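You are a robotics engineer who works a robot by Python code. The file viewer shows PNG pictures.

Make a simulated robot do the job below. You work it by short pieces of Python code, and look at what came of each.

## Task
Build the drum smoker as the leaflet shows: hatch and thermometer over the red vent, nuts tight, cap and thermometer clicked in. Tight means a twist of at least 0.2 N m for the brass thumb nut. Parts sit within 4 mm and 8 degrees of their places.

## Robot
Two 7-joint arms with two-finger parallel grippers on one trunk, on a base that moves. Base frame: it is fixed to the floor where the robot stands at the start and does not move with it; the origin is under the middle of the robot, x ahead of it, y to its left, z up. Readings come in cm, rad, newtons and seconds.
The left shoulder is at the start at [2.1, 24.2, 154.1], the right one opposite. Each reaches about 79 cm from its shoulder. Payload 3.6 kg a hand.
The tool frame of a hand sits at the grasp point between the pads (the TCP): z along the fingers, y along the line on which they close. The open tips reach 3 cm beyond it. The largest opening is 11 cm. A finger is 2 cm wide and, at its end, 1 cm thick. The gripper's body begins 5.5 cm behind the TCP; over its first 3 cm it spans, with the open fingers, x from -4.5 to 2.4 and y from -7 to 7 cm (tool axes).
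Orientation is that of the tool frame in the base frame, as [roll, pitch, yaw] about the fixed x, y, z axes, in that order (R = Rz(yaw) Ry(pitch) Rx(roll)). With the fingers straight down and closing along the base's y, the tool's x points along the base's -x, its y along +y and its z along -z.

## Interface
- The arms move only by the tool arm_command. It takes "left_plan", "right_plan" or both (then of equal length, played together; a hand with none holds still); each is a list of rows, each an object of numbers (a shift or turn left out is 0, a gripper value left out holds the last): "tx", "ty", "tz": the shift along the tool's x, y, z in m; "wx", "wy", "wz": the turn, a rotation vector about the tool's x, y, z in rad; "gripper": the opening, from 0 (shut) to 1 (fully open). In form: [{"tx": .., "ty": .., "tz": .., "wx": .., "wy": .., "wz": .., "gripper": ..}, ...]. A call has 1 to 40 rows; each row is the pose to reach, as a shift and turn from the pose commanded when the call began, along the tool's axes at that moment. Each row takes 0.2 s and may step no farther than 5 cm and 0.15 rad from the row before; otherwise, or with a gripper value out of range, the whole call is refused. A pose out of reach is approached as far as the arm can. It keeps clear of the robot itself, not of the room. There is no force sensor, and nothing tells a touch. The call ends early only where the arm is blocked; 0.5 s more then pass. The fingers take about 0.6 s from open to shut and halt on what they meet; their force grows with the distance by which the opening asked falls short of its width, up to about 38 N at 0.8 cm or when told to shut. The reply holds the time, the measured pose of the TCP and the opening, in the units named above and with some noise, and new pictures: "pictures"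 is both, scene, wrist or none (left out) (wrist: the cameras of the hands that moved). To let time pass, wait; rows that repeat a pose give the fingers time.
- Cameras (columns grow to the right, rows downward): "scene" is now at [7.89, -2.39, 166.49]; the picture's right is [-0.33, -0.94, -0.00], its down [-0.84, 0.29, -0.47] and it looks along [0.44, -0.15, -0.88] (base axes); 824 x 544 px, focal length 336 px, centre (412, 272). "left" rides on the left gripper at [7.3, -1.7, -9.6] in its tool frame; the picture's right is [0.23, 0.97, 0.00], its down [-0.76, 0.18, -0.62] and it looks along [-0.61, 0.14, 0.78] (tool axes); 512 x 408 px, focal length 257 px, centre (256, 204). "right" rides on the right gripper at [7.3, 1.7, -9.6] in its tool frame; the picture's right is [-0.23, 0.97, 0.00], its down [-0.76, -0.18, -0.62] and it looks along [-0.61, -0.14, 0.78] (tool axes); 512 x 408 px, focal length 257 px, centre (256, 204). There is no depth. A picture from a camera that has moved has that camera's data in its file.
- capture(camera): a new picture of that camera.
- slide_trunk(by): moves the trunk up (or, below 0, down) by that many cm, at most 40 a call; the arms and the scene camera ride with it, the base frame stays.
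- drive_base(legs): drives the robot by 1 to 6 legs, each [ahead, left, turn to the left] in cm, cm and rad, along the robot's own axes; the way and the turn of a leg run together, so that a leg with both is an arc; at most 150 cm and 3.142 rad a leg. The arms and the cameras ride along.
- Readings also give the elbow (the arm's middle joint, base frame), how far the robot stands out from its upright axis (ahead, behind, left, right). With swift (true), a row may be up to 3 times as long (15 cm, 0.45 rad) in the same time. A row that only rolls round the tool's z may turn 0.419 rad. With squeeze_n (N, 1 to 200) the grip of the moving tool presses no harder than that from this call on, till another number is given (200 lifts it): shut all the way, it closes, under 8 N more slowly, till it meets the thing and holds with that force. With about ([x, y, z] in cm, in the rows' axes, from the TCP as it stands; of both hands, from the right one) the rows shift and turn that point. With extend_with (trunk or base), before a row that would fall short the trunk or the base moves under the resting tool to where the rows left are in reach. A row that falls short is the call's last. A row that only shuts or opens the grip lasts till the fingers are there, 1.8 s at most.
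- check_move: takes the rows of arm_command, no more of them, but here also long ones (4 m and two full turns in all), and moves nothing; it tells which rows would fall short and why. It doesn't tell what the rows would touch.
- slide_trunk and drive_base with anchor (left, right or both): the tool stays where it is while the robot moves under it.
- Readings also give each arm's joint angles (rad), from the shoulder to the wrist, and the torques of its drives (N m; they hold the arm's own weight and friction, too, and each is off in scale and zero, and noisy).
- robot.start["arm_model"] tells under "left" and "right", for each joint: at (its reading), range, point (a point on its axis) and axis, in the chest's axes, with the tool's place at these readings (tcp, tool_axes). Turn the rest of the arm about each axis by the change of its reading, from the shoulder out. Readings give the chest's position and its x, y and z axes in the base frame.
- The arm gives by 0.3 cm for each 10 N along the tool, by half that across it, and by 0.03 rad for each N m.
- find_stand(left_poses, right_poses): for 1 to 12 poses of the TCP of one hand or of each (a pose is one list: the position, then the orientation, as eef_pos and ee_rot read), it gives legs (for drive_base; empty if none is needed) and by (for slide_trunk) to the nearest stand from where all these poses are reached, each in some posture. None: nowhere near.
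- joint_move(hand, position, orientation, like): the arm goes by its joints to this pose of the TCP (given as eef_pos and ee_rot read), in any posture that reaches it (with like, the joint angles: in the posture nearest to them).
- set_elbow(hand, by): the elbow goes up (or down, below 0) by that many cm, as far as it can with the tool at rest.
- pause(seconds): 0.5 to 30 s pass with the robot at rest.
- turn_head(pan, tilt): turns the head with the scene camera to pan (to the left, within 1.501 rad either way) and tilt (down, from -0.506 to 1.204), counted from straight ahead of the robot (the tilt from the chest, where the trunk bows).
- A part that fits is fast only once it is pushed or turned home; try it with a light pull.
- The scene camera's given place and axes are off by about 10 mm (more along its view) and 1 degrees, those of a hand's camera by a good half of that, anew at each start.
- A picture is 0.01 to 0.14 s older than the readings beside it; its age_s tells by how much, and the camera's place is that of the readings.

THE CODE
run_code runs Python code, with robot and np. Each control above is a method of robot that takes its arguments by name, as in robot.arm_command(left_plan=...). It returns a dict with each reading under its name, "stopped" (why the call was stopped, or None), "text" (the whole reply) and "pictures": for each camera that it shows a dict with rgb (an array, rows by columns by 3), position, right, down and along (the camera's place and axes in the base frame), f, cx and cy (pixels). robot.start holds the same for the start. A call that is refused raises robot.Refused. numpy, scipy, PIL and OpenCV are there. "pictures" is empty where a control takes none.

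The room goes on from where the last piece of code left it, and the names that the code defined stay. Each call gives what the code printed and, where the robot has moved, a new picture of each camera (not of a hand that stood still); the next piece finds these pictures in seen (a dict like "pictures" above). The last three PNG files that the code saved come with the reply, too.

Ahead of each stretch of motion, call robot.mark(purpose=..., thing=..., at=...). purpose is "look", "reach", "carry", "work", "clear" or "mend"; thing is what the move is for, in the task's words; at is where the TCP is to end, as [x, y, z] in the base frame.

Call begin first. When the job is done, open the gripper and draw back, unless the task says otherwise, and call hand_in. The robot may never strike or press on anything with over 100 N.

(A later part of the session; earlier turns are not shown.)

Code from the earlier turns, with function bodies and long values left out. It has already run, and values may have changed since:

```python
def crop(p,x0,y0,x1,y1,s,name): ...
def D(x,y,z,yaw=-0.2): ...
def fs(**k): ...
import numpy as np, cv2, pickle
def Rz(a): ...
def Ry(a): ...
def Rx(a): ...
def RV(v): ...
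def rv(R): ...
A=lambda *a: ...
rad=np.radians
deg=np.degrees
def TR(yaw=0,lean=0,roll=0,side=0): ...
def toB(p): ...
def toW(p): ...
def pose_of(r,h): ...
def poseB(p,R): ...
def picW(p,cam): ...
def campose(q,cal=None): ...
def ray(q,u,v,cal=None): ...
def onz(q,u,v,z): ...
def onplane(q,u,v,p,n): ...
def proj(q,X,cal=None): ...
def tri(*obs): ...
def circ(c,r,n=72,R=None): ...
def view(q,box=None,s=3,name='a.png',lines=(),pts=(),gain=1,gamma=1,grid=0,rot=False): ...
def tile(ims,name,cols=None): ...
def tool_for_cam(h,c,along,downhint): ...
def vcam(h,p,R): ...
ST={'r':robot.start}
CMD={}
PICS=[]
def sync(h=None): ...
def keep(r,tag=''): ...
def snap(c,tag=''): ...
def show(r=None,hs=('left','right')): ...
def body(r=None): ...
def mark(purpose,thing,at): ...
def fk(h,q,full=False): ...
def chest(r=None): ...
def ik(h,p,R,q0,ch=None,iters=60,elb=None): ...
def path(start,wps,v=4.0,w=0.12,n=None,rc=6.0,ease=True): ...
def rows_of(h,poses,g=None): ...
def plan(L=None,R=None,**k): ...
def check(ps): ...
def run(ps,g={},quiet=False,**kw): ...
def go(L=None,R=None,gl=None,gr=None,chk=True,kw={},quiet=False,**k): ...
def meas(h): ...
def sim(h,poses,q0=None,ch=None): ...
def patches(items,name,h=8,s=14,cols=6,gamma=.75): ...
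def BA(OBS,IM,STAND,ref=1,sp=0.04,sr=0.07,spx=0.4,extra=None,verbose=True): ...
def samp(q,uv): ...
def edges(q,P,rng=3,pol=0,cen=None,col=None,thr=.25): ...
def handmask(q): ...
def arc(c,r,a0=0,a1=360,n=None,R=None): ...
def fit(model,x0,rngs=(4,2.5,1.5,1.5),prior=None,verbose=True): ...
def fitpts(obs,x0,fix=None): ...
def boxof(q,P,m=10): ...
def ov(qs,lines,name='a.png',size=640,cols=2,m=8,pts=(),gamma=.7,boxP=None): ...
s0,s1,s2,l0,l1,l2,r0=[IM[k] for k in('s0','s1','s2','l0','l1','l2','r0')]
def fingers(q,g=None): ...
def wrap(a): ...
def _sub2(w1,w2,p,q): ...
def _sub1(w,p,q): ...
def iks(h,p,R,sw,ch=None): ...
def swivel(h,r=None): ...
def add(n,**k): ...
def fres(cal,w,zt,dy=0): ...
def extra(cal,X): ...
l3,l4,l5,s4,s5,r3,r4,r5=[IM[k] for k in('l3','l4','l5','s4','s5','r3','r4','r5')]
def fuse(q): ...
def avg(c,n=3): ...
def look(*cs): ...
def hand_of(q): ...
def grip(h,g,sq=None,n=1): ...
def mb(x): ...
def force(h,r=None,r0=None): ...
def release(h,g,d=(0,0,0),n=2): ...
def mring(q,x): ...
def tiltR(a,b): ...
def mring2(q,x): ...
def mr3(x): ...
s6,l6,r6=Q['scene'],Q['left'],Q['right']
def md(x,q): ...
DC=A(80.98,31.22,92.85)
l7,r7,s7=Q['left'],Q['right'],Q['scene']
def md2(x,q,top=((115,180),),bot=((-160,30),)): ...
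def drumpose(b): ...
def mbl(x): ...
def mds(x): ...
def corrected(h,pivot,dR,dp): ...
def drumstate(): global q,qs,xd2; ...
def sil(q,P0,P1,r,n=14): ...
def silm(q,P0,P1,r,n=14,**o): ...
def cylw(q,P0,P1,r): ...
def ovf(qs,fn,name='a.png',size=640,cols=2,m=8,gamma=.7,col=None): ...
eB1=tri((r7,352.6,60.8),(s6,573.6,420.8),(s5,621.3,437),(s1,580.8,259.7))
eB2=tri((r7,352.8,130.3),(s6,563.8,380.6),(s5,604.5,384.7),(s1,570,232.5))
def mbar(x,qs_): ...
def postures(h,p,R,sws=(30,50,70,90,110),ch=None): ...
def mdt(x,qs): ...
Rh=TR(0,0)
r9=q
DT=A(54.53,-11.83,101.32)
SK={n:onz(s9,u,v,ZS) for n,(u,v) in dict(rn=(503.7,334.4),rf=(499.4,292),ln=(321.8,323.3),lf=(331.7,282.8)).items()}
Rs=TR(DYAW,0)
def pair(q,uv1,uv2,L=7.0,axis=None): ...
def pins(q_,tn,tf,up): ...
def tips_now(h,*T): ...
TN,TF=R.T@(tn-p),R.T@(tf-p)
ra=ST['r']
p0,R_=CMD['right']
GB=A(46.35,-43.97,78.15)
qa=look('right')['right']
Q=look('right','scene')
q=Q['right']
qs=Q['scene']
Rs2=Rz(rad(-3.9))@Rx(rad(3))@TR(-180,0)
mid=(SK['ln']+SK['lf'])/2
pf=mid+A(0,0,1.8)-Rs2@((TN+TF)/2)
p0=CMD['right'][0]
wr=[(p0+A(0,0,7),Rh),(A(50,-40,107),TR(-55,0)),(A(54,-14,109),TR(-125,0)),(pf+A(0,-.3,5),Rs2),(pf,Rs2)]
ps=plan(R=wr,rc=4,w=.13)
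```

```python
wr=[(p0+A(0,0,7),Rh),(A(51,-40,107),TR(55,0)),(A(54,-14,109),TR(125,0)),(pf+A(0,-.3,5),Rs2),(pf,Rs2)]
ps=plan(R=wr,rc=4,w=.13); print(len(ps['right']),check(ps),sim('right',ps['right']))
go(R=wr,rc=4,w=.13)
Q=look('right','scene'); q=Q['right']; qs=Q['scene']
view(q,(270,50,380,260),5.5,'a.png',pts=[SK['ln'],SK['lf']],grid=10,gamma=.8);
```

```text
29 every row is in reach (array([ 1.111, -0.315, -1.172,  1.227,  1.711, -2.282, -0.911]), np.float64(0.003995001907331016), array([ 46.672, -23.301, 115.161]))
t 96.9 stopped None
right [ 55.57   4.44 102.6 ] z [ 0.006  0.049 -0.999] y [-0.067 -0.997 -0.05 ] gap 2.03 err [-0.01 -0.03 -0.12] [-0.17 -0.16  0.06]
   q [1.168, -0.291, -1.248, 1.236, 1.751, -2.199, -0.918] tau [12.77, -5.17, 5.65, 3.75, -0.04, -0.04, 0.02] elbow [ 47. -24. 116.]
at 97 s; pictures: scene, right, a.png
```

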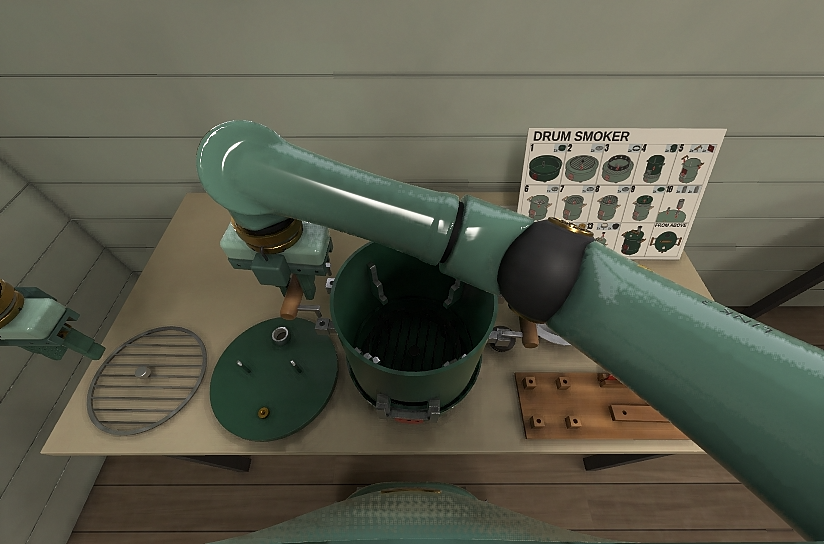

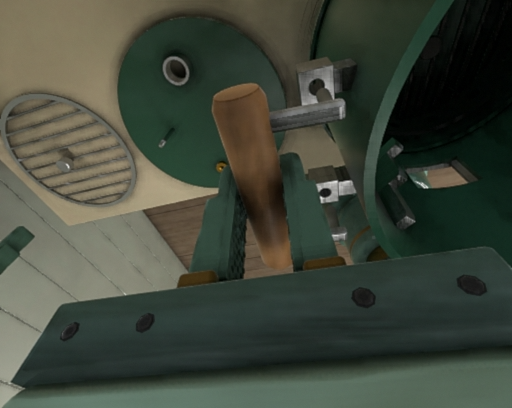

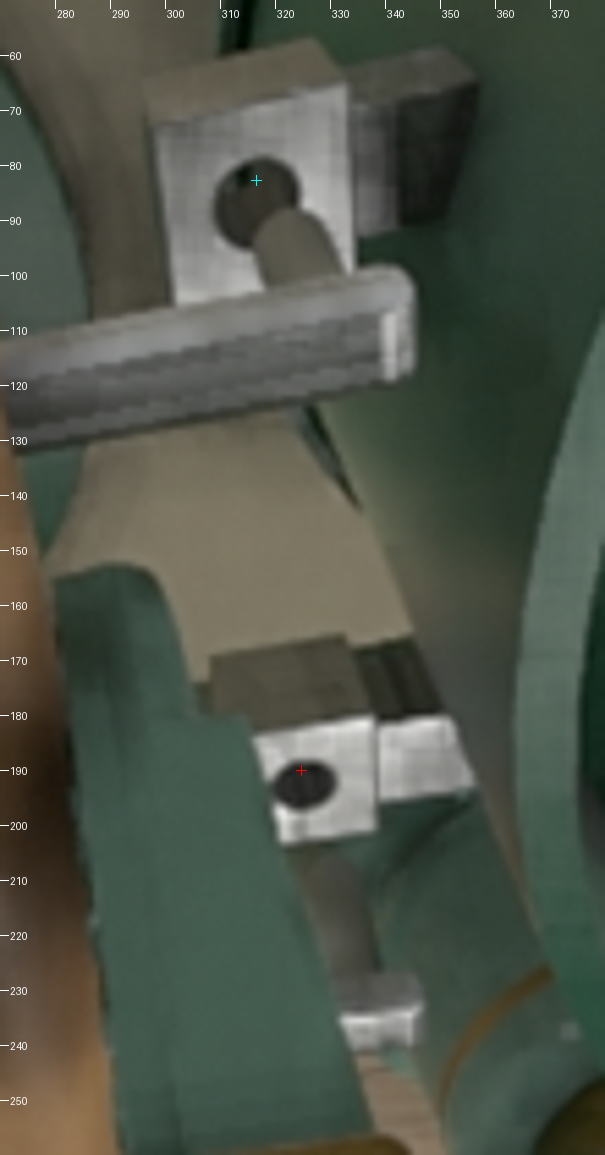

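```python
p,R=hand_of(q)
hn,hf=pair(q,(316.7,86.8),(325.3,192.6)); print('holes',hn,hf)
tn,tf=pair(q,(323.3,95.2),(330.6,209.3),axis=R[:,2]); TN2,TF2=R.T@(tn-p),R.T@(tf-p); print('tips',tn,tf,TN2,TF2)
an,af=pair(q,(345.3,111),(346.7,236),axis=R[:,2]); print('arm ends',R.T@(an-p),R.T@(af-p))
print(deg(np.arctan2(*(hn-hf)[1::-1])),deg(np.arctan2(*(tn-tf)[1::-1])),(hn+hf)/2-(tn+tf)/2)
ims=[]
for box in((295,68,350,123),(305,182,360,242)):
    ims.append(view(q,box,10,None,lines=pins(q,tn,tf,A(0,.045,1)),gamma=.7,grid=5)); ims.append(view(q,box,10,None,gamma=.7,gain=1.3,grid=5))
tile(ims,'a.png',2)
```

```text
holes [58.594  0.82  97.375] [51.609  1.271 97.375]
tips [58.733  0.753 99.348] [51.749  1.227 99.324] [3.423 3.588 3.063] [-3.577  3.585  3.063]
arm ends [3.439 3.948 0.662] [-3.561  3.93   0.662]
-3.6972819887711363 -3.878954521248021 [-0.139  0.056 -1.961]
at 97 s; pictures: a.png
```

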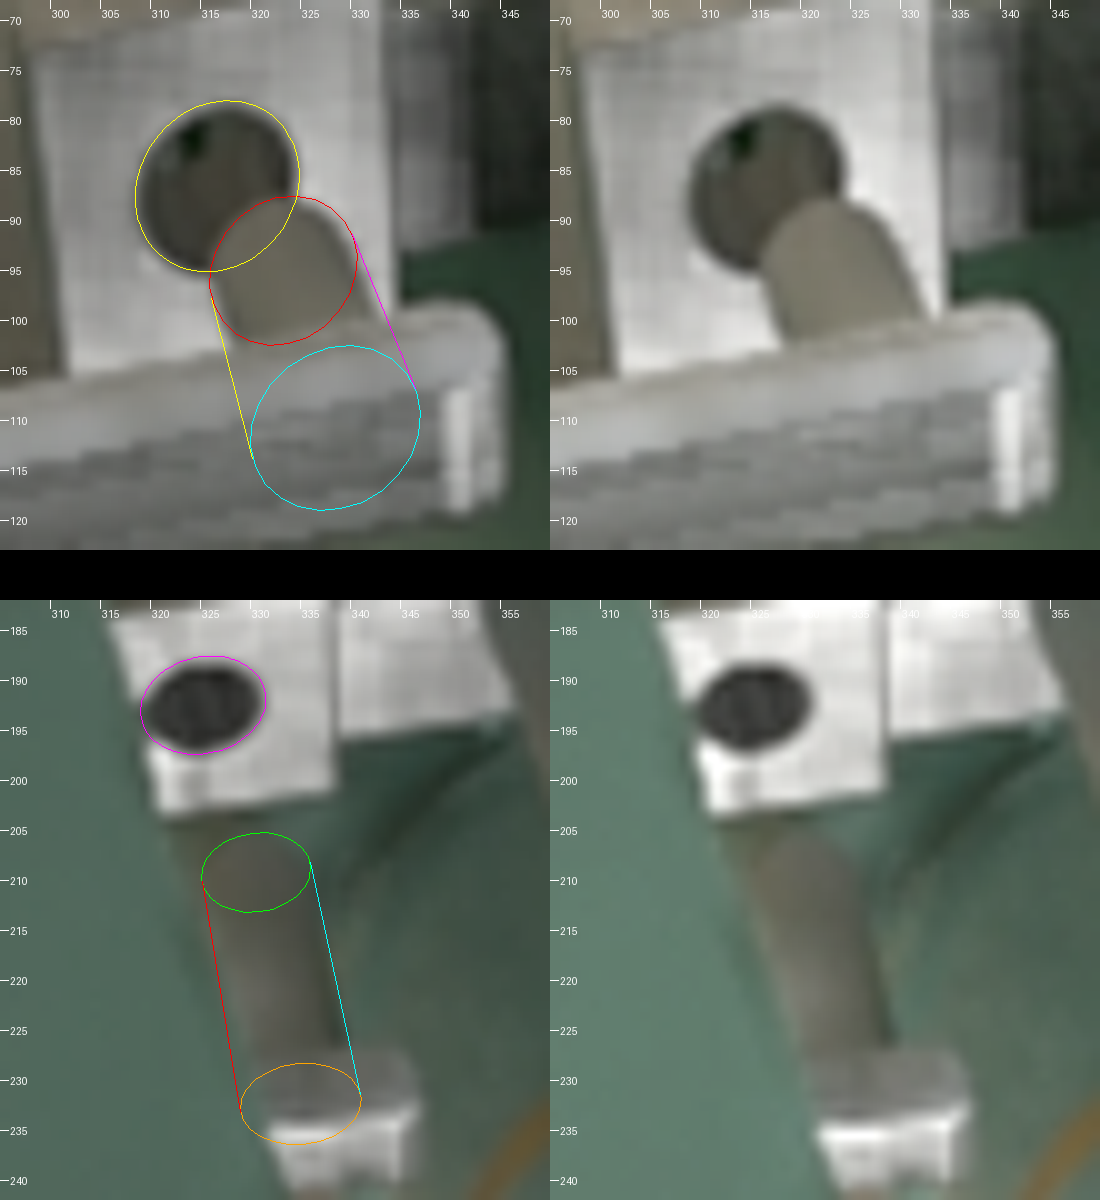

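```python
ra=ST['r']; piv=(tn+tf)/2; d=(hn+hf)/2-piv
w1=corrected('right',piv,Rz(rad(.15)),[d[0],d[1]-.02,-1.1]); w2=(w1[0]+A(0,0,-1.5),w1[1])
go(R=[w1,w2],v=.6,w=.04,rc=0); F=force('right',r0=ra); print(F,tips_now('right',TN2,TF2))
if F[0][2]<4.5:
    p0,R_=CMD['right']; go(R=[(p0+A(0,0,-1.45),R_)],v=.6); print(force('right',r0=ra),tips_now('right',TN2,TF2))
q=look('right')['right']; view(q,(270,50,380,260),5.5,'a.png',grid=10);
```

```text
t 98.6 stopped None
right [55.41  4.48 99.71] z [ 0.006  0.05  -0.999] y [-0.071 -0.996 -0.051] gap 2.03 err [-0.01 -0.03 -0.41] [-0.11 -0.11 -0.32]
   q [1.115, -0.291, -1.264, 1.208, 1.665, -2.136, -0.979] tau [13.77, -5.6, 5.8, 3.93, -0.25, -0.19, -0.05] elbow [ 47. -24. 115.]
(array([-0.7, -0.9, -1.4]), array([ 0.2 ,  0.09, -0.06])) [array([58.591,  0.817, 96.476]), array([51.609,  1.317, 96.462])]
t 99.7 stopped None
right [55.42  4.51 98.73] z [ 0.004  0.048 -0.999] y [-0.068 -0.997 -0.049] gap 2.03 err [-0.01  0.    0.06] [-0.22 -0.04 -0.15]
   q [1.096, -0.295, -1.272, 1.185, 1.63, -2.108, -1.012] tau [11.3, -4.9, 3.58, 2.89, -0.18, 0.07, -0.09] elbow [ 46. -24. 114.]
(array([-0.1, -3.2,  7.3]), array([ 0.22,  0.24, -0.1 ])) [array([58.601,  0.852, 95.5  ]), array([51.618,  1.331, 95.493])]
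at 100 s; pictures: scene, right, a.png
```

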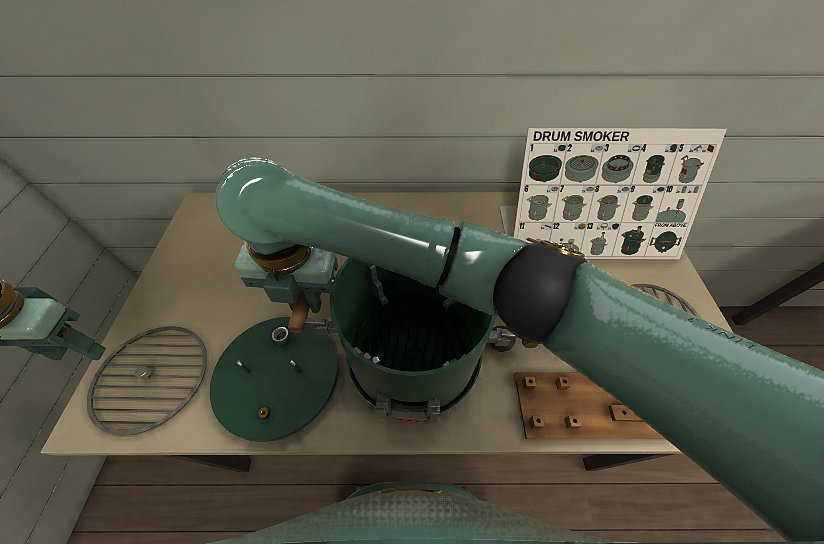

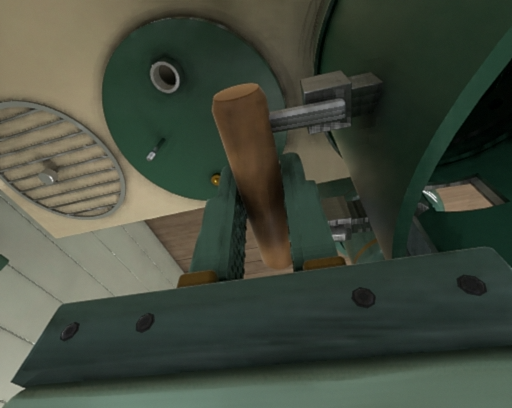

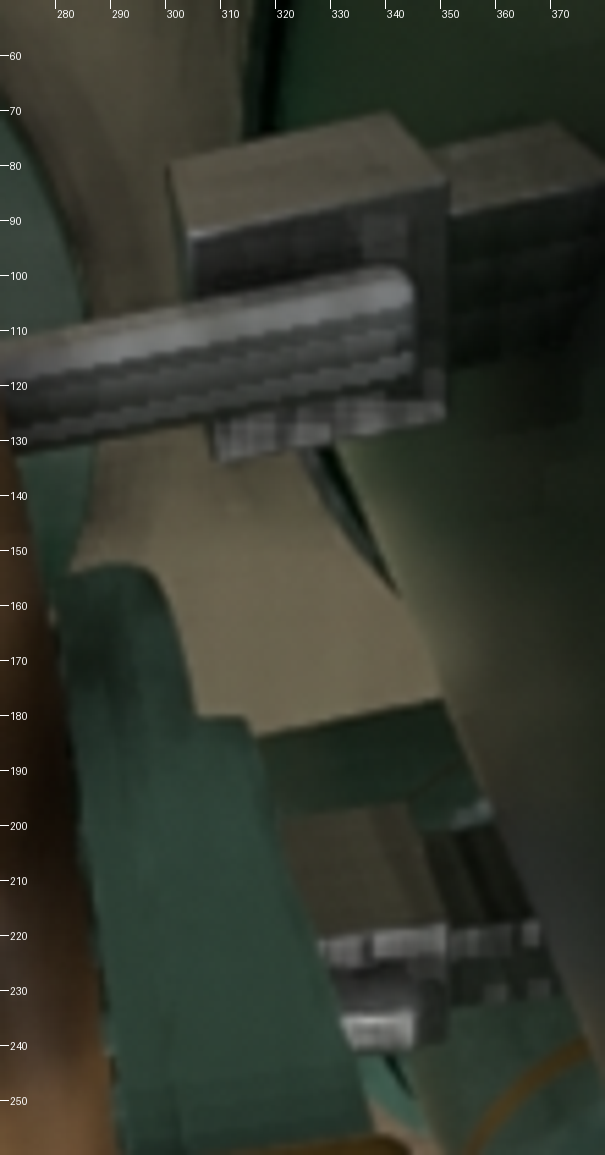

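```python
s10=avg('scene',10)
view(s10,(365,385,450,430),16,'a.png',grid=5,gamma=.6)
tile([view(s6,(590,355,680,400),8,None,grid=10),view(s4,(630,355,750,410),6,None,grid=10),view(s1,(590,200,665,245),9,None,grid=10),view(r7,(195,125,295,185),7,None,grid=10),view(r0,(275,130,335,165),11,None,grid=10),view(r9,(0,220,140,350),3,None,grid=20)],'b.png',2)
```

```text
at 100 s; pictures: a.png, b.png
```

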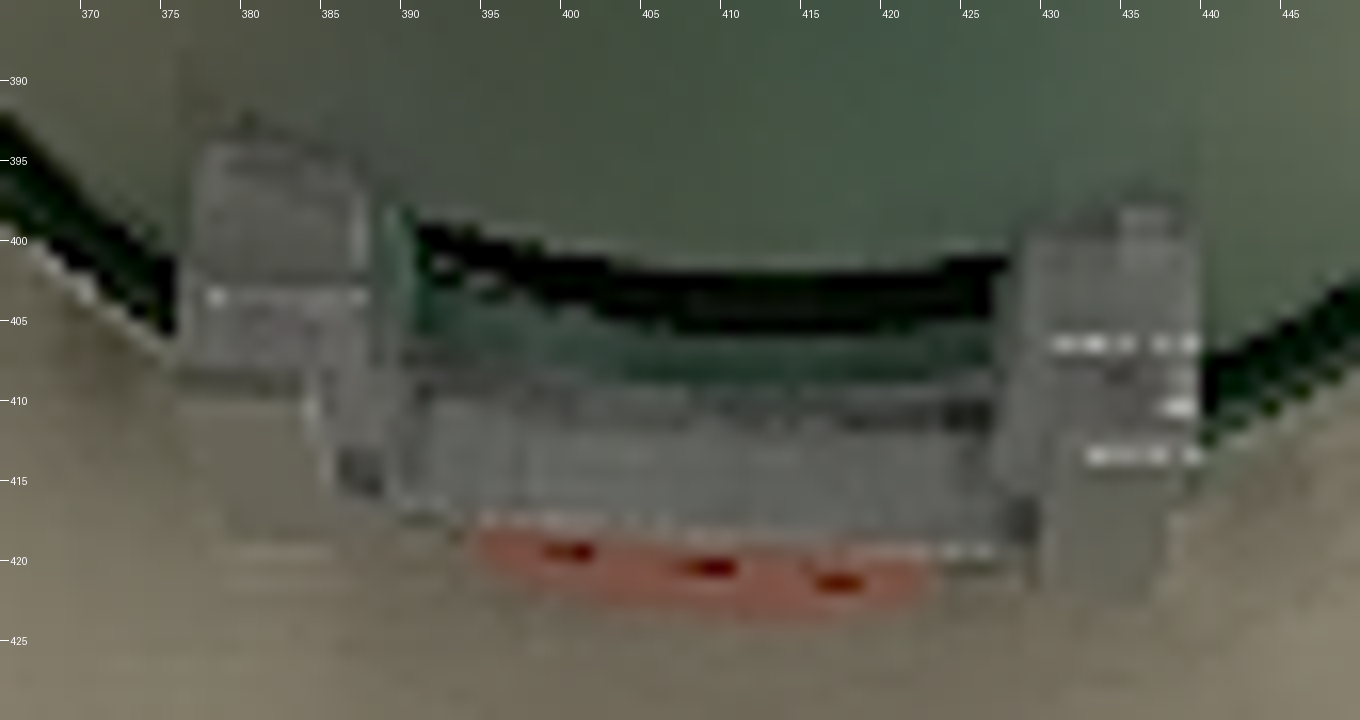

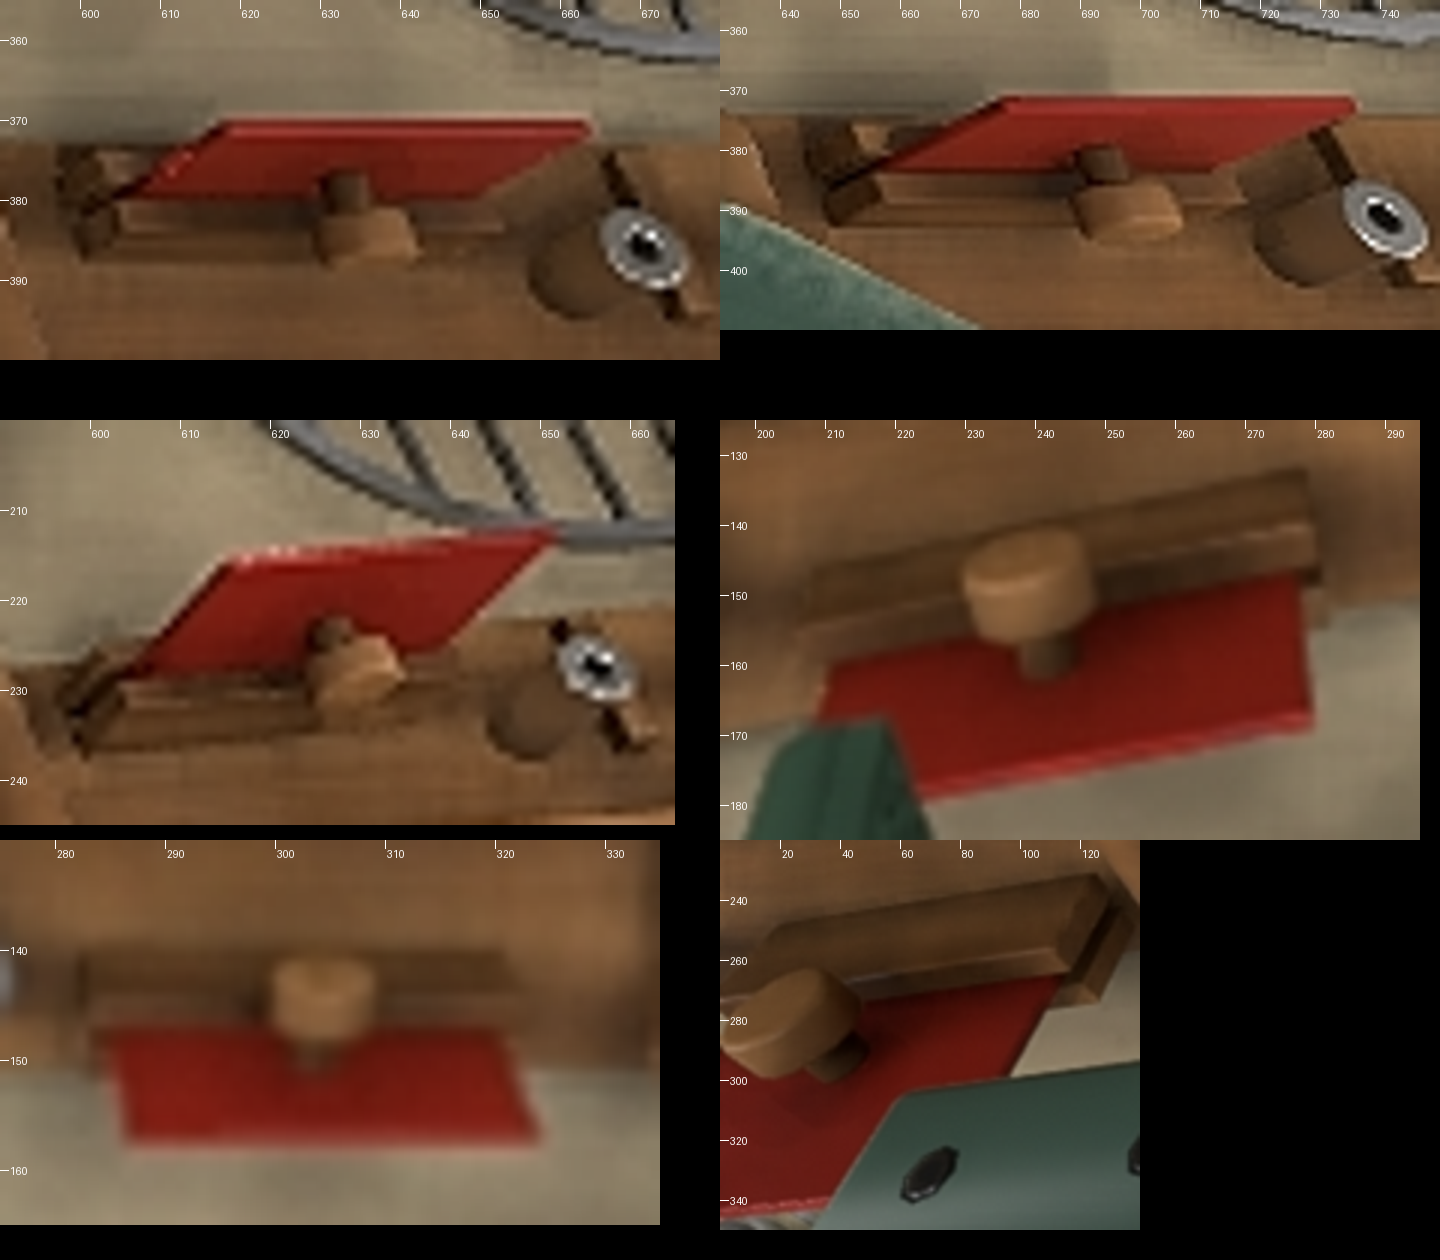

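```python
print('TL',tri((s6,618.5,371),(s4,678,372),(s1,615.5,215.2),(r7,279.5,167.5),(r0,324.3,157.3)))
print('TR',tri((s6,663.8,371),(s4,736,372.5),(s1,651.7,212.6),(r0,286.3,157.5)))
print('knob',tri((s6,635.8,384.5),(s4,698,390),(s1,629.3,228),(r7,239.1,148.5),(r0,304.4,144.5),(r9,24.5,281)))
print('stem root',tri((s6,632.7,377.7),(s4,693,380.7),(s1,626.5,223),(r7,242,159.5),(r9,41,294)))
# rails seen on the drum at its old place and now
def old2new(P):
    return DT+Rz(rad(-3.9-(5.2-90)))@(np.asarray(P)-DC)
qd=[x for x in PICS if x['cam']=='scene' and abs(x['rd']['time']-67.4)<.1][-1]
def oldcam(q_):
    n=dict(q_); Rr=Rz(rad(-3.9-(5.2-90))); n['p0']=old2new(q_['p0']); n['R0']=Rr@q_['R0']; return n
s1n,s0n,s2n=oldcam(s1),oldcam(s0),oldcam(s2)
def toD(P): return Rz(rad(3.9))@(np.asarray(P)-DT)
def frD(*P): return DT+Rz(rad(-3.9))@A(*P)
for lab,o in dict(frontRtopOuter=[(s1n,194,165.5),(s10,440,413.7)],frontRbot=[(s1n,208.5,186.5),(s10,437.7,422.5)]).items():
    Xx,e=tri(*o); print(lab,toD(Xx),e)
view(s1,(188,155,228,195),24,'a.png',grid=5,gamma=.8)
view(s0,(240,210,270,240),24,'b.png',grid=5,gamma=.8);
```

```text
TL (array([ 50.249, -48.342,  81.767]), [array([ 0.1, -0. ]), array([-0.1,  0.3]), array([0.2, 0.6]), array([0.6, 0.8]), array([-0.2,  0.3])])
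TR (array([ 50.237, -56.442,  81.678]), [array([0. , 0.1]), array([-0.1, -0. ]), array([-0. , -0.2]), array([-0. , -0.1])])
knob (array([ 48.676, -52.423,  78.703]), [array([-0.2,  0.6]), array([-0.4,  0.3]), array([-0.5,  0.2]), array([0.1, 0.3]), array([-0.5,  0. ]), array([-1.6,  3.3])])
stem root (array([ 50.092, -52.53 ,  78.547]), [array([ 0.1, -0.1]), array([-0.2, -0. ]), array([-0.3,  0.4]), array([-0.4,  0. ]), array([-0.3,  1.3])])
frontRtopOuter [-12.794  -4.461 -11.031] [array([-1. ,  0.8]), array([-1.1, -1.8])]
frontRbot [-12.818  -4.668 -17.693] [array([-0.2,  0.2]), array([-0.2, -0.4])]
at 100 s; pictures: a.png, b.png
```

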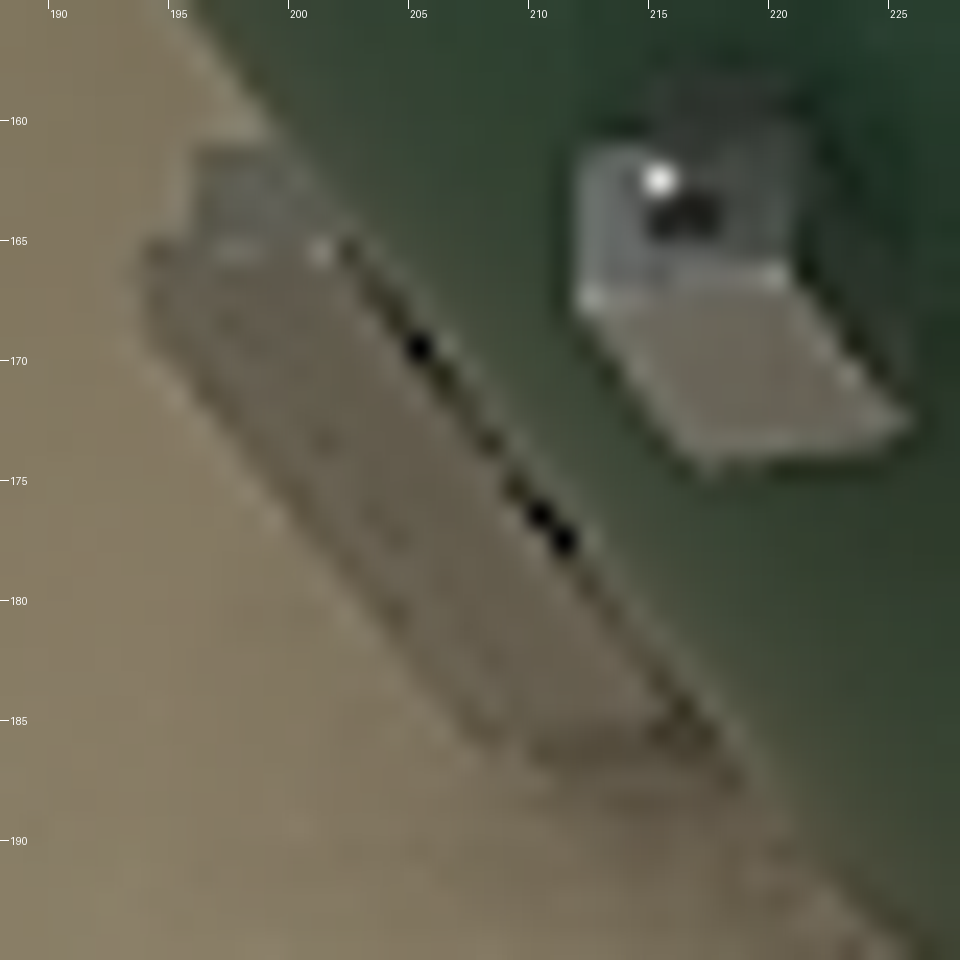

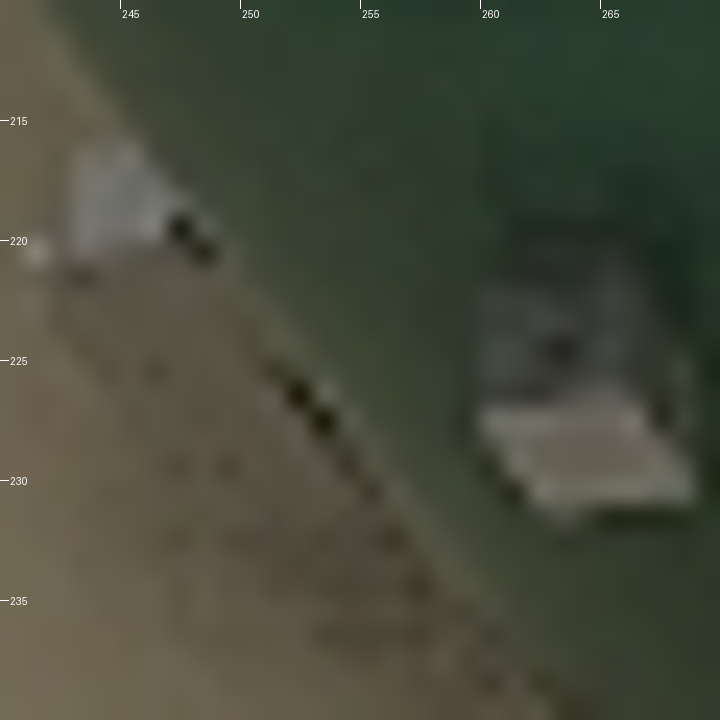

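```python
LH=22; KT=A(-.3,0,1.8)
def hatchpose(k,yaw): R=TR(yaw,LH); return (np.asarray(k,float)-R@KT,R)
kf=frD(-13.7,0,0); kf[2]=88.5; print(kf)
p0=CMD['right'][0]
base=[(p0+A(0,0,8),Rs2),(A(53,-20,108),TR(88,0)),(A(46,-45,100),TR(0,15))]
def chk_long(h,w): return robot.check_move(**{h+'_plan':rows_of(h,w)})['text']
print(chk_long('right',base+[hatchpose([48.68,-52.42,86],0),hatchpose([48.68,-52.42,78.6],0),hatchpose([46,-50,90],0),hatchpose([39,-30,97],-2),hatchpose(kf+A(0,0,8.5),-4),hatchpose(kf,-4)]))
for dx in(0,-8,-12):
    c,Rc=chest(); print(dx); postures('right',*hatchpose(kf+A(0,0,8),-4),(50,70,90),(c+A(dx,0,0),Rc)); postures('right',*hatchpose(kf,-4),(50,70,90),(c+A(dx,0,0),Rc))
```

```text
[ 40.862 -10.898  88.5  ]
right hand would fall short: row 3, 7, 8, 9 (row 3: joint 4 at its end (1 is at the shoulder); short by 6.6 cm and 0.367 rad; the last pose is in reach with the trunk moved by 10.0 cm; with extend_with the robot looks for a place from which the rows are in reach)
0
  sw 70 [ 1.15  0.06 -1.79  2.27  1.76 -2.56 -3.03] margin -0.03 elbow [ 48. -35. 113.] 
  sw 90 [ 1.44 -0.04 -1.97  2.27  1.65 -2.12 -3.1 ] margin -0.10 elbow [ 51. -32. 121.] 
  sw 50 [ 0.76  0.17 -1.72  2.11  1.25 -2.45  2.84] margin 0.17 elbow [ 41. -38. 104.] 
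  sw 70 [ 1.06  0.09 -1.96  2.11  1.33 -2.22  2.98] margin 0.02 elbow [ 47. -36. 110.] 
  sw 90 [ 1.32 -0.05 -2.16  2.11  1.35 -1.92  3.08] margin -0.07 elbow [ 50. -31. 117.] 
-8
  sw 50 [ 0.83  0.16 -1.39  2.12  1.62 -2.73  2.81] margin 0.13 elbow [ 35. -38. 106.] 
  sw 70 [ 1.14  0.18 -1.64  2.12  1.57 -2.34  2.8 ] margin 0.21 elbow [ 41. -38. 113.] 
  sw 90 [ 1.44  0.12 -1.88  2.12  1.55 -1.97  2.8 ] margin 0.20 elbow [ 44. -37. 121.] 
  sw 50 [ 0.74  0.21 -1.5   1.96  1.12 -2.26  2.44] margin 0.55 elbow [ 33. -39. 104.] 
  sw 70 [ 1.04  0.19 -1.77  1.96  1.23 -2.05  2.6 ] margin 0.40 elbow [ 39. -39. 110.] 
  sw 90 [ 1.32  0.09 -2.03  1.96  1.29 -1.79  2.72] margin 0.28 elbow [ 43. -36. 117.] 
-12
  sw 50 [ 0.84  0.16 -1.3   2.02  1.48 -2.57  2.56] margin 0.29 elbow [ 32. -38. 107.] 
  sw 70 [ 1.14  0.2  -1.57  2.02  1.51 -2.24  2.6 ] margin 0.40 elbow [ 37. -39. 114.] 
  sw 90 [ 1.44  0.16 -1.84  2.02  1.51 -1.89  2.62] margin 0.38 elbow [ 40. -38. 122.] 
  sw 50 [ 0.75  0.2  -1.4   1.87  1.08 -2.16  2.27] margin 0.60 elbow [ 29. -39. 105.] 
  sw 70 [ 1.04  0.21 -1.69  1.87  1.2  -1.97  2.43] margin 0.57 elbow [ 35. -39. 111.] 
  sw 90 [ 1.31  0.13 -1.97  1.87  1.27 -1.71  2.55] margin 0.45 elbow [ 38. -37. 117.]
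at 100 s; pictures: scene
```

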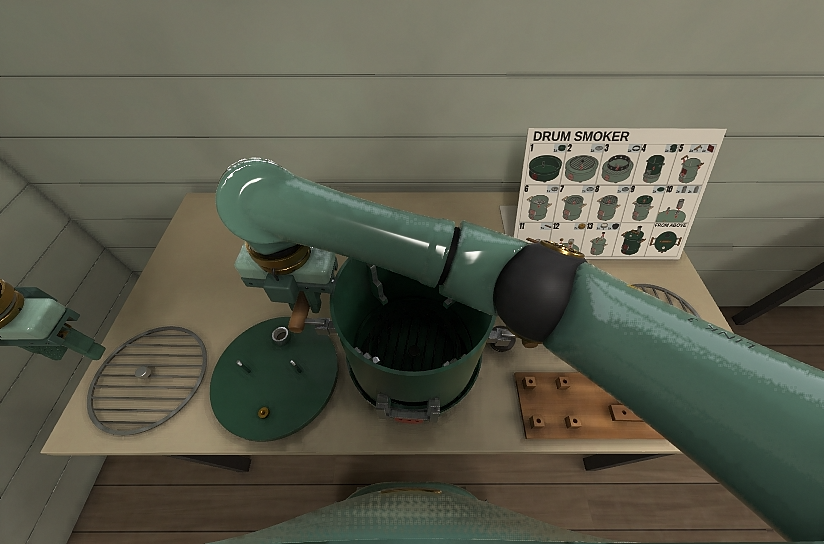

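```python
mark('clear','side handle',p0+A(0,0,8))
release('right',0.36,(0,0,.1))
mark('reach','hatch',A(45,-50,92))
Rk=TR(0,LH)
go(R=[(p0+A(0,.4,8),Rs2),(A(55,-20,107.5),TR(95,0)),(A(57,-45,101),TR(20,14)),(A(57,-51,92),Rk)],rc=4,w=.135)
Q=look('scene','right'); s11=Q['scene']; r11=Q['right']
r=robot.drive_base(legs=[[-12,0,0]]); ST['r']=r; show(); body(); sync()
Q=look(); s12,r12,l12=Q['scene'],Q['right'],Q['left']
xd2=fit(lambda x:mdt(x,s11),[*DT,0,0],prior=[1,1,.5,.3,.3],rngs=(2,1.5,1.5));xd2=fit(lambda x:mdt(x,s12),[*DT,0,0],prior=[1,1,.5,.3,.3],rngs=(2,1.5,1.5))
u,v=proj(s12,frD(-12,0,-14)); view(s12,(u-45,v-28,u+45,v+28),15,'a.png',grid=5,gamma=.6)
view(r12,(130,0,400,180),5,'b.png',grid=10,gamma=.8);
```

```text
t 106.2 stopped None
right [ 56.85 -51.19  92.17] z [ 0.376 -0.004 -0.927] y [ 0.002  1.    -0.003] gap 3.92 err [-0.15 -0.19  0.17] [-0.19 -0.06 -0.11]
   q [0.838, 1.368, -1.328, 1.998, 1.129, -1.021, 1.148] tau [7.79, 7.39, 6.76, 2.37, -0.13, -0.07, -0.01] elbow [ 28. -65. 123.]
t 108.0 stopped None
left [37.86 39.84 93.84] z [-0.001  0.001 -1.   ] y [0.001 1.    0.001] gap 4.94 err [-12.14  -0.16  -0.16] [ 0.03  0.06 -0.03]
   q [0.887, 1.531, -1.304, 1.77, 1.798, -1.295, 0.627] tau [6.51, 8.52, 7.02, 0.69, 0.09, -0.06, 0.03] elbow [ 13.  44. 126.]
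right [ 44.72 -51.06  91.99] z [ 0.376 -0.004 -0.927] y [ 0.002  1.    -0.003] gap 3.92 err [-12.28  -0.06  -0.01] [-0.19 -0.06 -0.11]
   q [0.838, 1.368, -1.328, 1.998, 1.129, -1.023, 1.148] tau [7.51, 7.65, 6.61, 1.82, -0.07, 0.01, -0.02] elbow [ 16. -66. 123.]
base [  4.932 -11.814] 0.0010000000000000009 chest [  7.273 -11.511 128.7  ] chest z [0.073 0.    0.997] out [42.2, 32.5, 60.9, 60.9] trunk [-40.1, 36.2] head [-0.002, 0.949]
[ 54.532 -11.822 101.328   0.023   0.015] sd [0.014 0.008 0.028 0.107 0.108] | [(46, 0.06), (86, 0.06), (35, 0.1)]
[ 54.594 -11.81  101.31    0.035  -0.019] sd [0.029 0.009 0.034 0.089 0.098] | [(46, 0.05), (88, 0.09), (34, 0.08)]
at 108 s; pictures: scene, right, left, a.png, b.png
```

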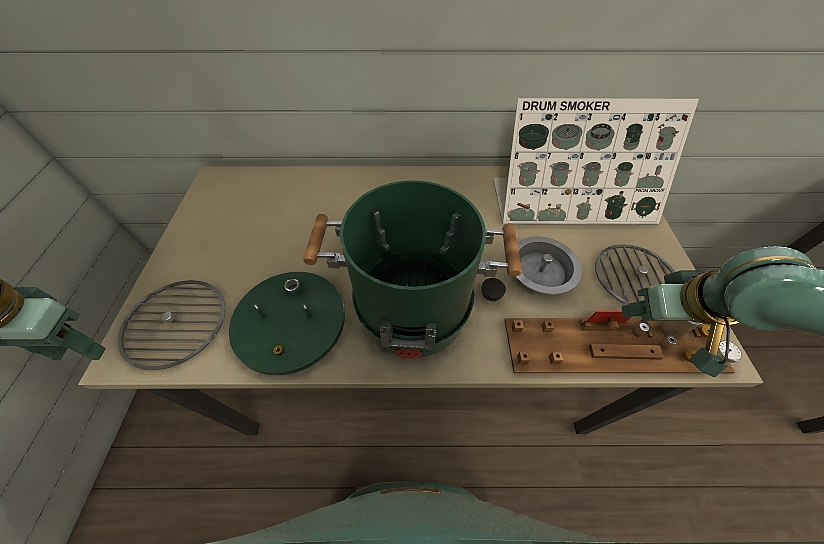

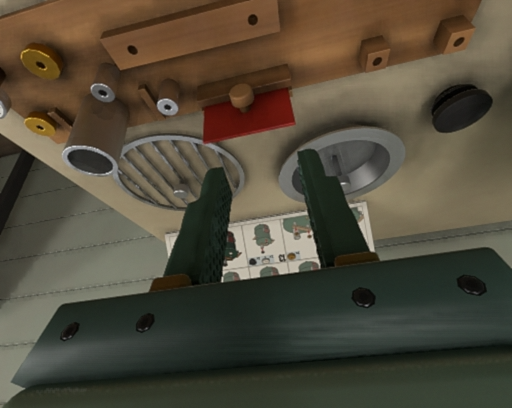

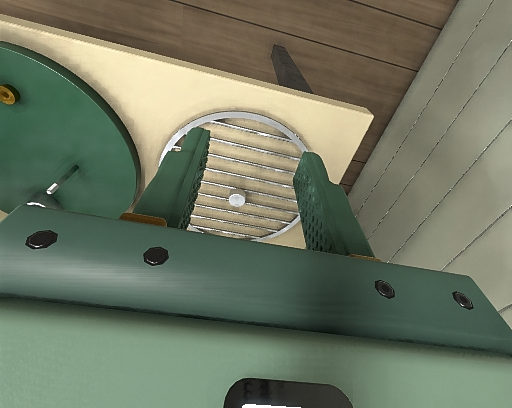

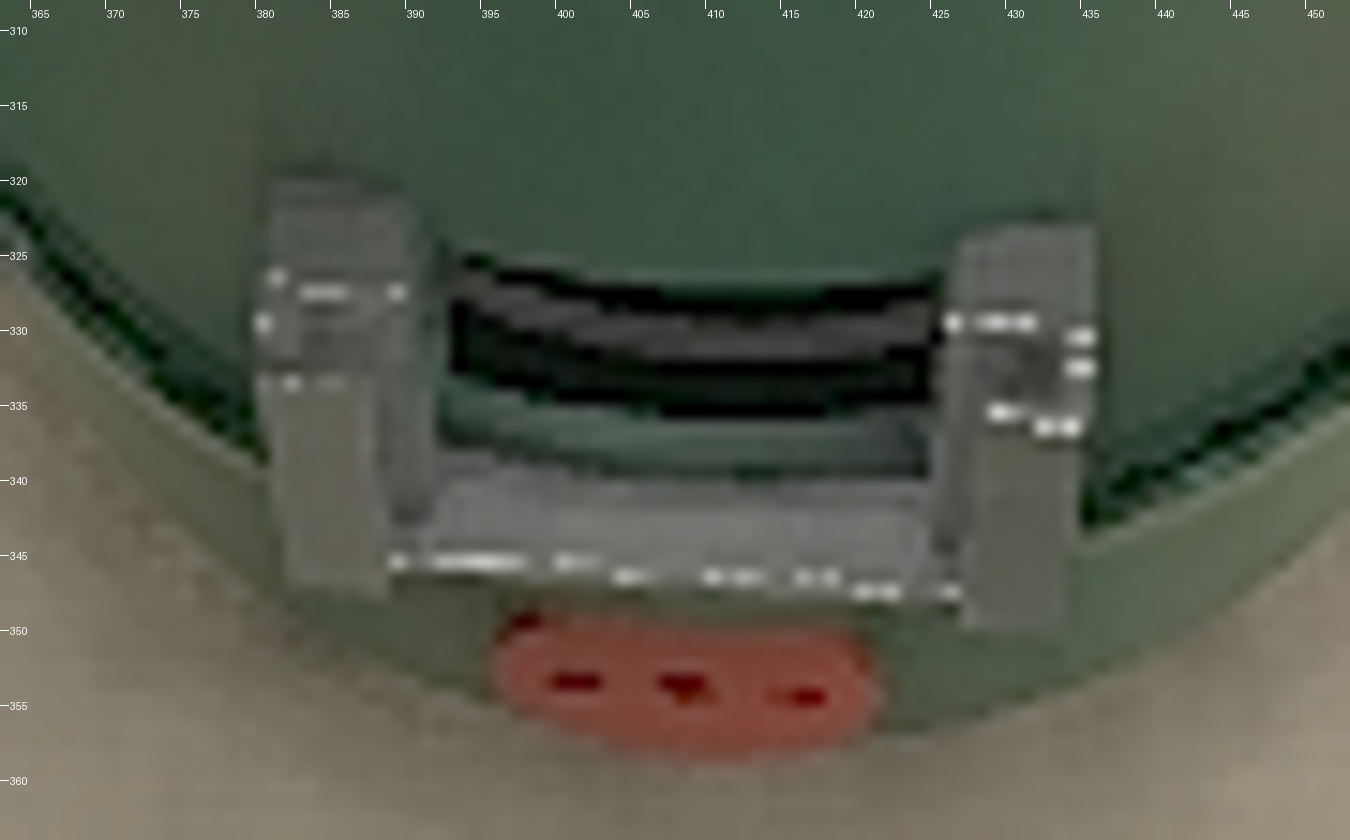

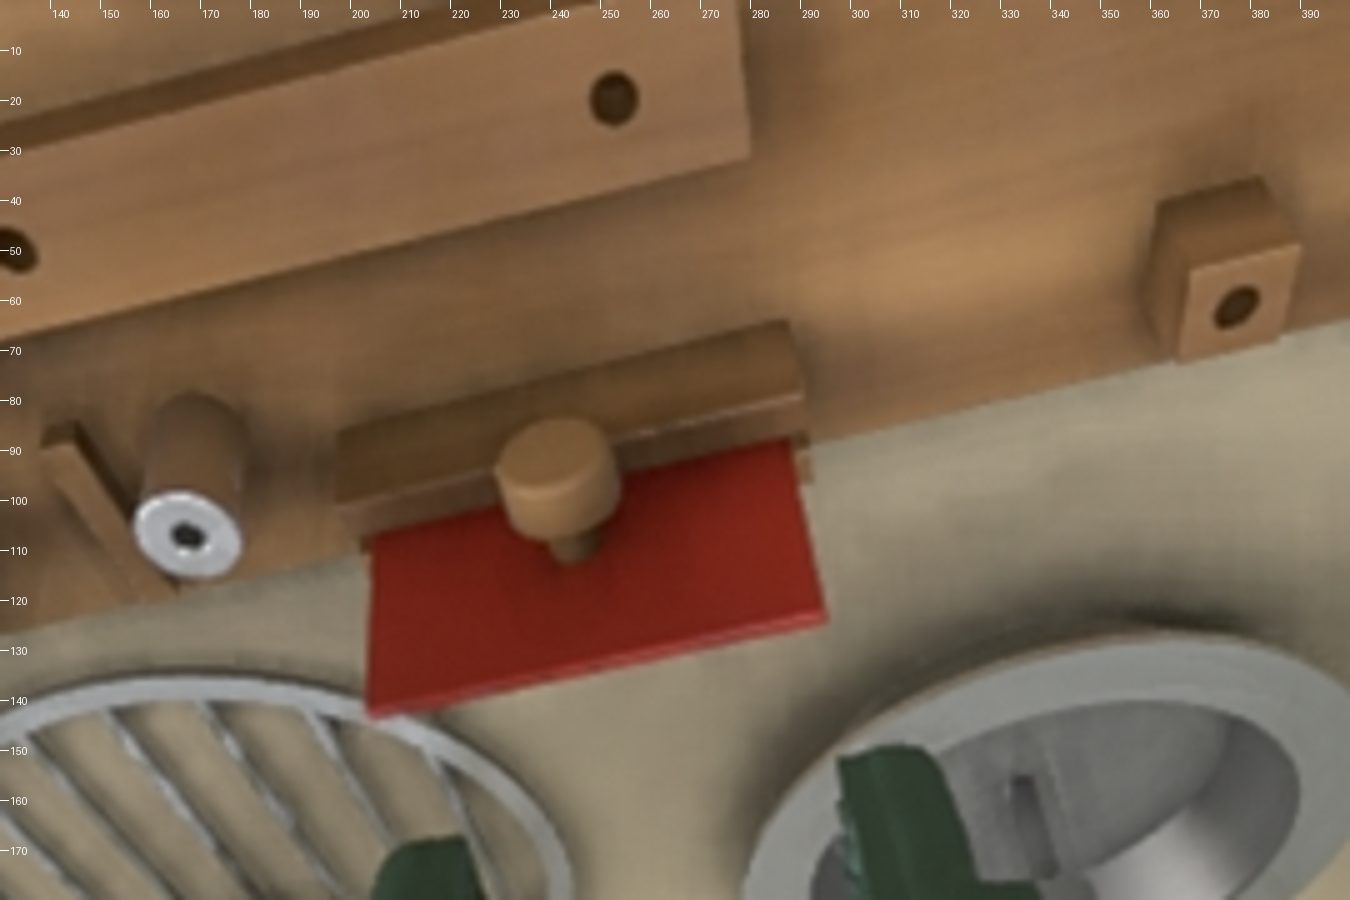

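```python
RX=np.array([[0,0,1],[1,0,0],[0,1,0.]])   # circle in the y-z plane
def mk(x,qs_):
    o=[]
    for q_ in qs_:
        o+=silm(q_,[x[0]+.15,x[1],x[2]],[x[0]+x[4]-.15,x[1],x[2]],x[3],n=6)
        o+=[(q_,arc(x[:3],x[3],200,340,n=10,R=RX),dict(cen=x[:3])),(q_,arc([x[0]+x[4],x[1],x[2]],x[3],25,155,n=10,R=RX),dict(cen=[x[0]+x[4],x[1],x[2]]))]
    return o
hk=fit(lambda x:mk(x,(r12,r7,r9,s4,s12)),[48.1,-52.42,78.6,1.0,1.1],rngs=(3,2,1.5,1.5))
print('TL',tri((s6,618.5,371),(s4,678,372),(r7,279.5,167.5),(r12,295.2,122.5)),'TR',tri((s6,663.8,371),(s4,736,372.5),(r12,203.2,142.3)))
print('plate at slot top',tri((r12,287.5,87.5),(r7,277.3,146.8),(r9,114,264.5),(s4,654.5,383.5)))
ovf([r12,r7,r9,s4],lambda q_:cylw(q_,hk[:3],hk[:3]+[hk[4],0,0],hk[3]),m=12,size=450,cols=4)
```

```text
[ 48.328 -52.577  78.423   1.002   0.849] sd [0.015 0.012 0.01  0.005 0.02 ] | [(6, 0.14), (6, 0.29), (10, 0.32), (10, 0.56), (6, 1.06), (6, 0.63), (10, 0.3), (10, 0.31), (6, 0.32), (6, 0.04), (9, 1.15), (8, 0.99), (6, 0.3), (6, 0.37), (9, 0.66), (10, 0.31), (6, 0.43), (6, 0.21), (10, 1.24), (10, 0.35)]
TL (array([ 50.298, -48.461,  81.534]), [array([0. , 0.2]), array([-0.5,  0.5]), array([-0.6,  0.3]), array([0.2, 1. ])]) TR (array([ 50.342, -56.704,  81.366]), [array([0.2, 0.1]), array([-0.4, -0. ]), array([-0.1,  0.3])])
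plate at slot top (array([ 50.386, -48.39 ,  76.574]), [array([ 0.6, -0.9]), array([-0.2, -0.3]), array([ 1.6, -0.6]), array([ 1.1, -0.6])])
at 108 s; pictures: a.png
```

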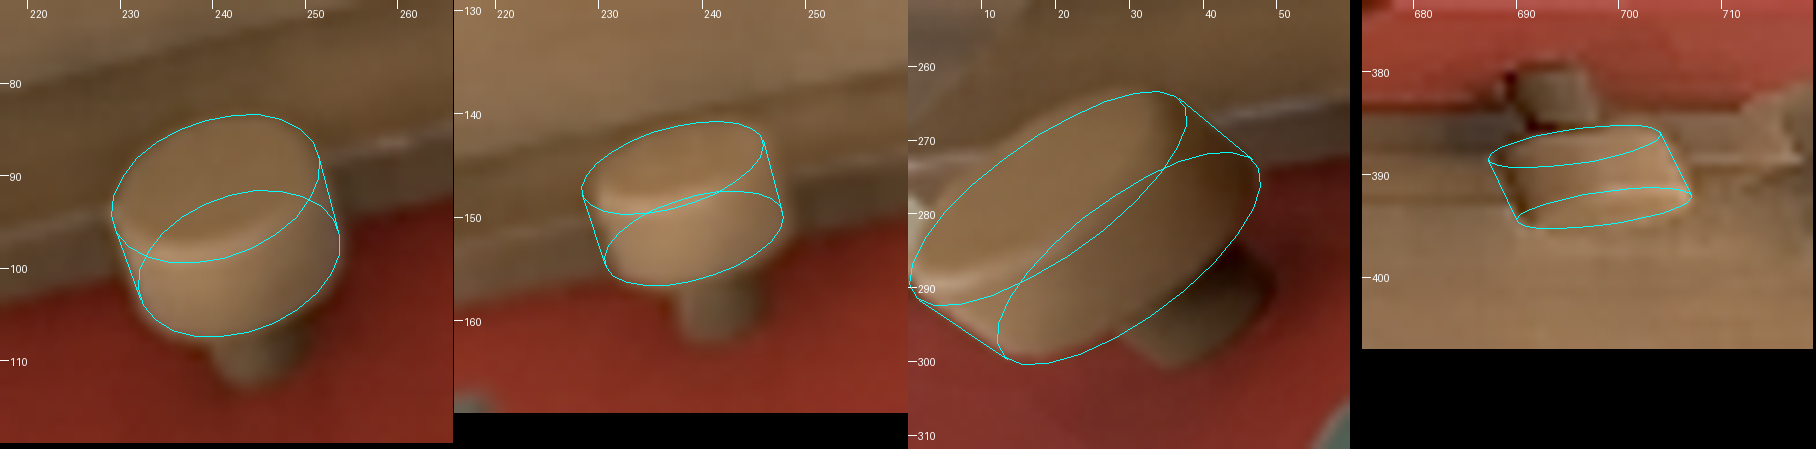

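```python
KH=A(48.75,-52.55,78.45); Gh,Rk=hatchpose(KH,0); print(Gh)
mark('reach','hatch',Gh)
go(R=[(Gh+A(-1,0,5),Rk),(Gh,Rk)],gr=.34)
q=look('right')['right']
hk2=fit(lambda x:mk([*x,1.02,.9],(q,)),[48.3,-52.55,78.45],rngs=(3,2,1.5)); p,R=hand_of(q); print(R.T@(hk2+[.45,0,0]-p))
view(q,(130,60,400,290),4.5,'a.png',lines=cylw(q,hk2,hk2+[.9,0,0],1.02)+fingers(q),grid=10,gamma=.8);
```

```text
[ 47.798 -52.55   80.007]
t 109.3 stopped None
right [ 47.87 -52.66  80.06] z [ 0.376 -0.001 -0.926] y [ 0.002  1.    -0.   ] gap 3.74 err [ 0.07 -0.11  0.05] [-0.02 -0.12 -0.1 ]
   q [0.716, 1.093, -1.363, 1.531, 0.995, -0.742, 0.97] tau [8.42, 8.26, 6.1, 2.12, -0.2, -0.01, 0.01] elbow [ 20. -62. 116.]
[ 48.46  -52.554  78.615] sd [0.047 0.008 0.03 ] | [(6, 0.16), (6, 0.23), (10, 0.13), (10, 0.17)]
[-0.394  0.089  1.701]
at 109 s; pictures: scene, right, a.png
```

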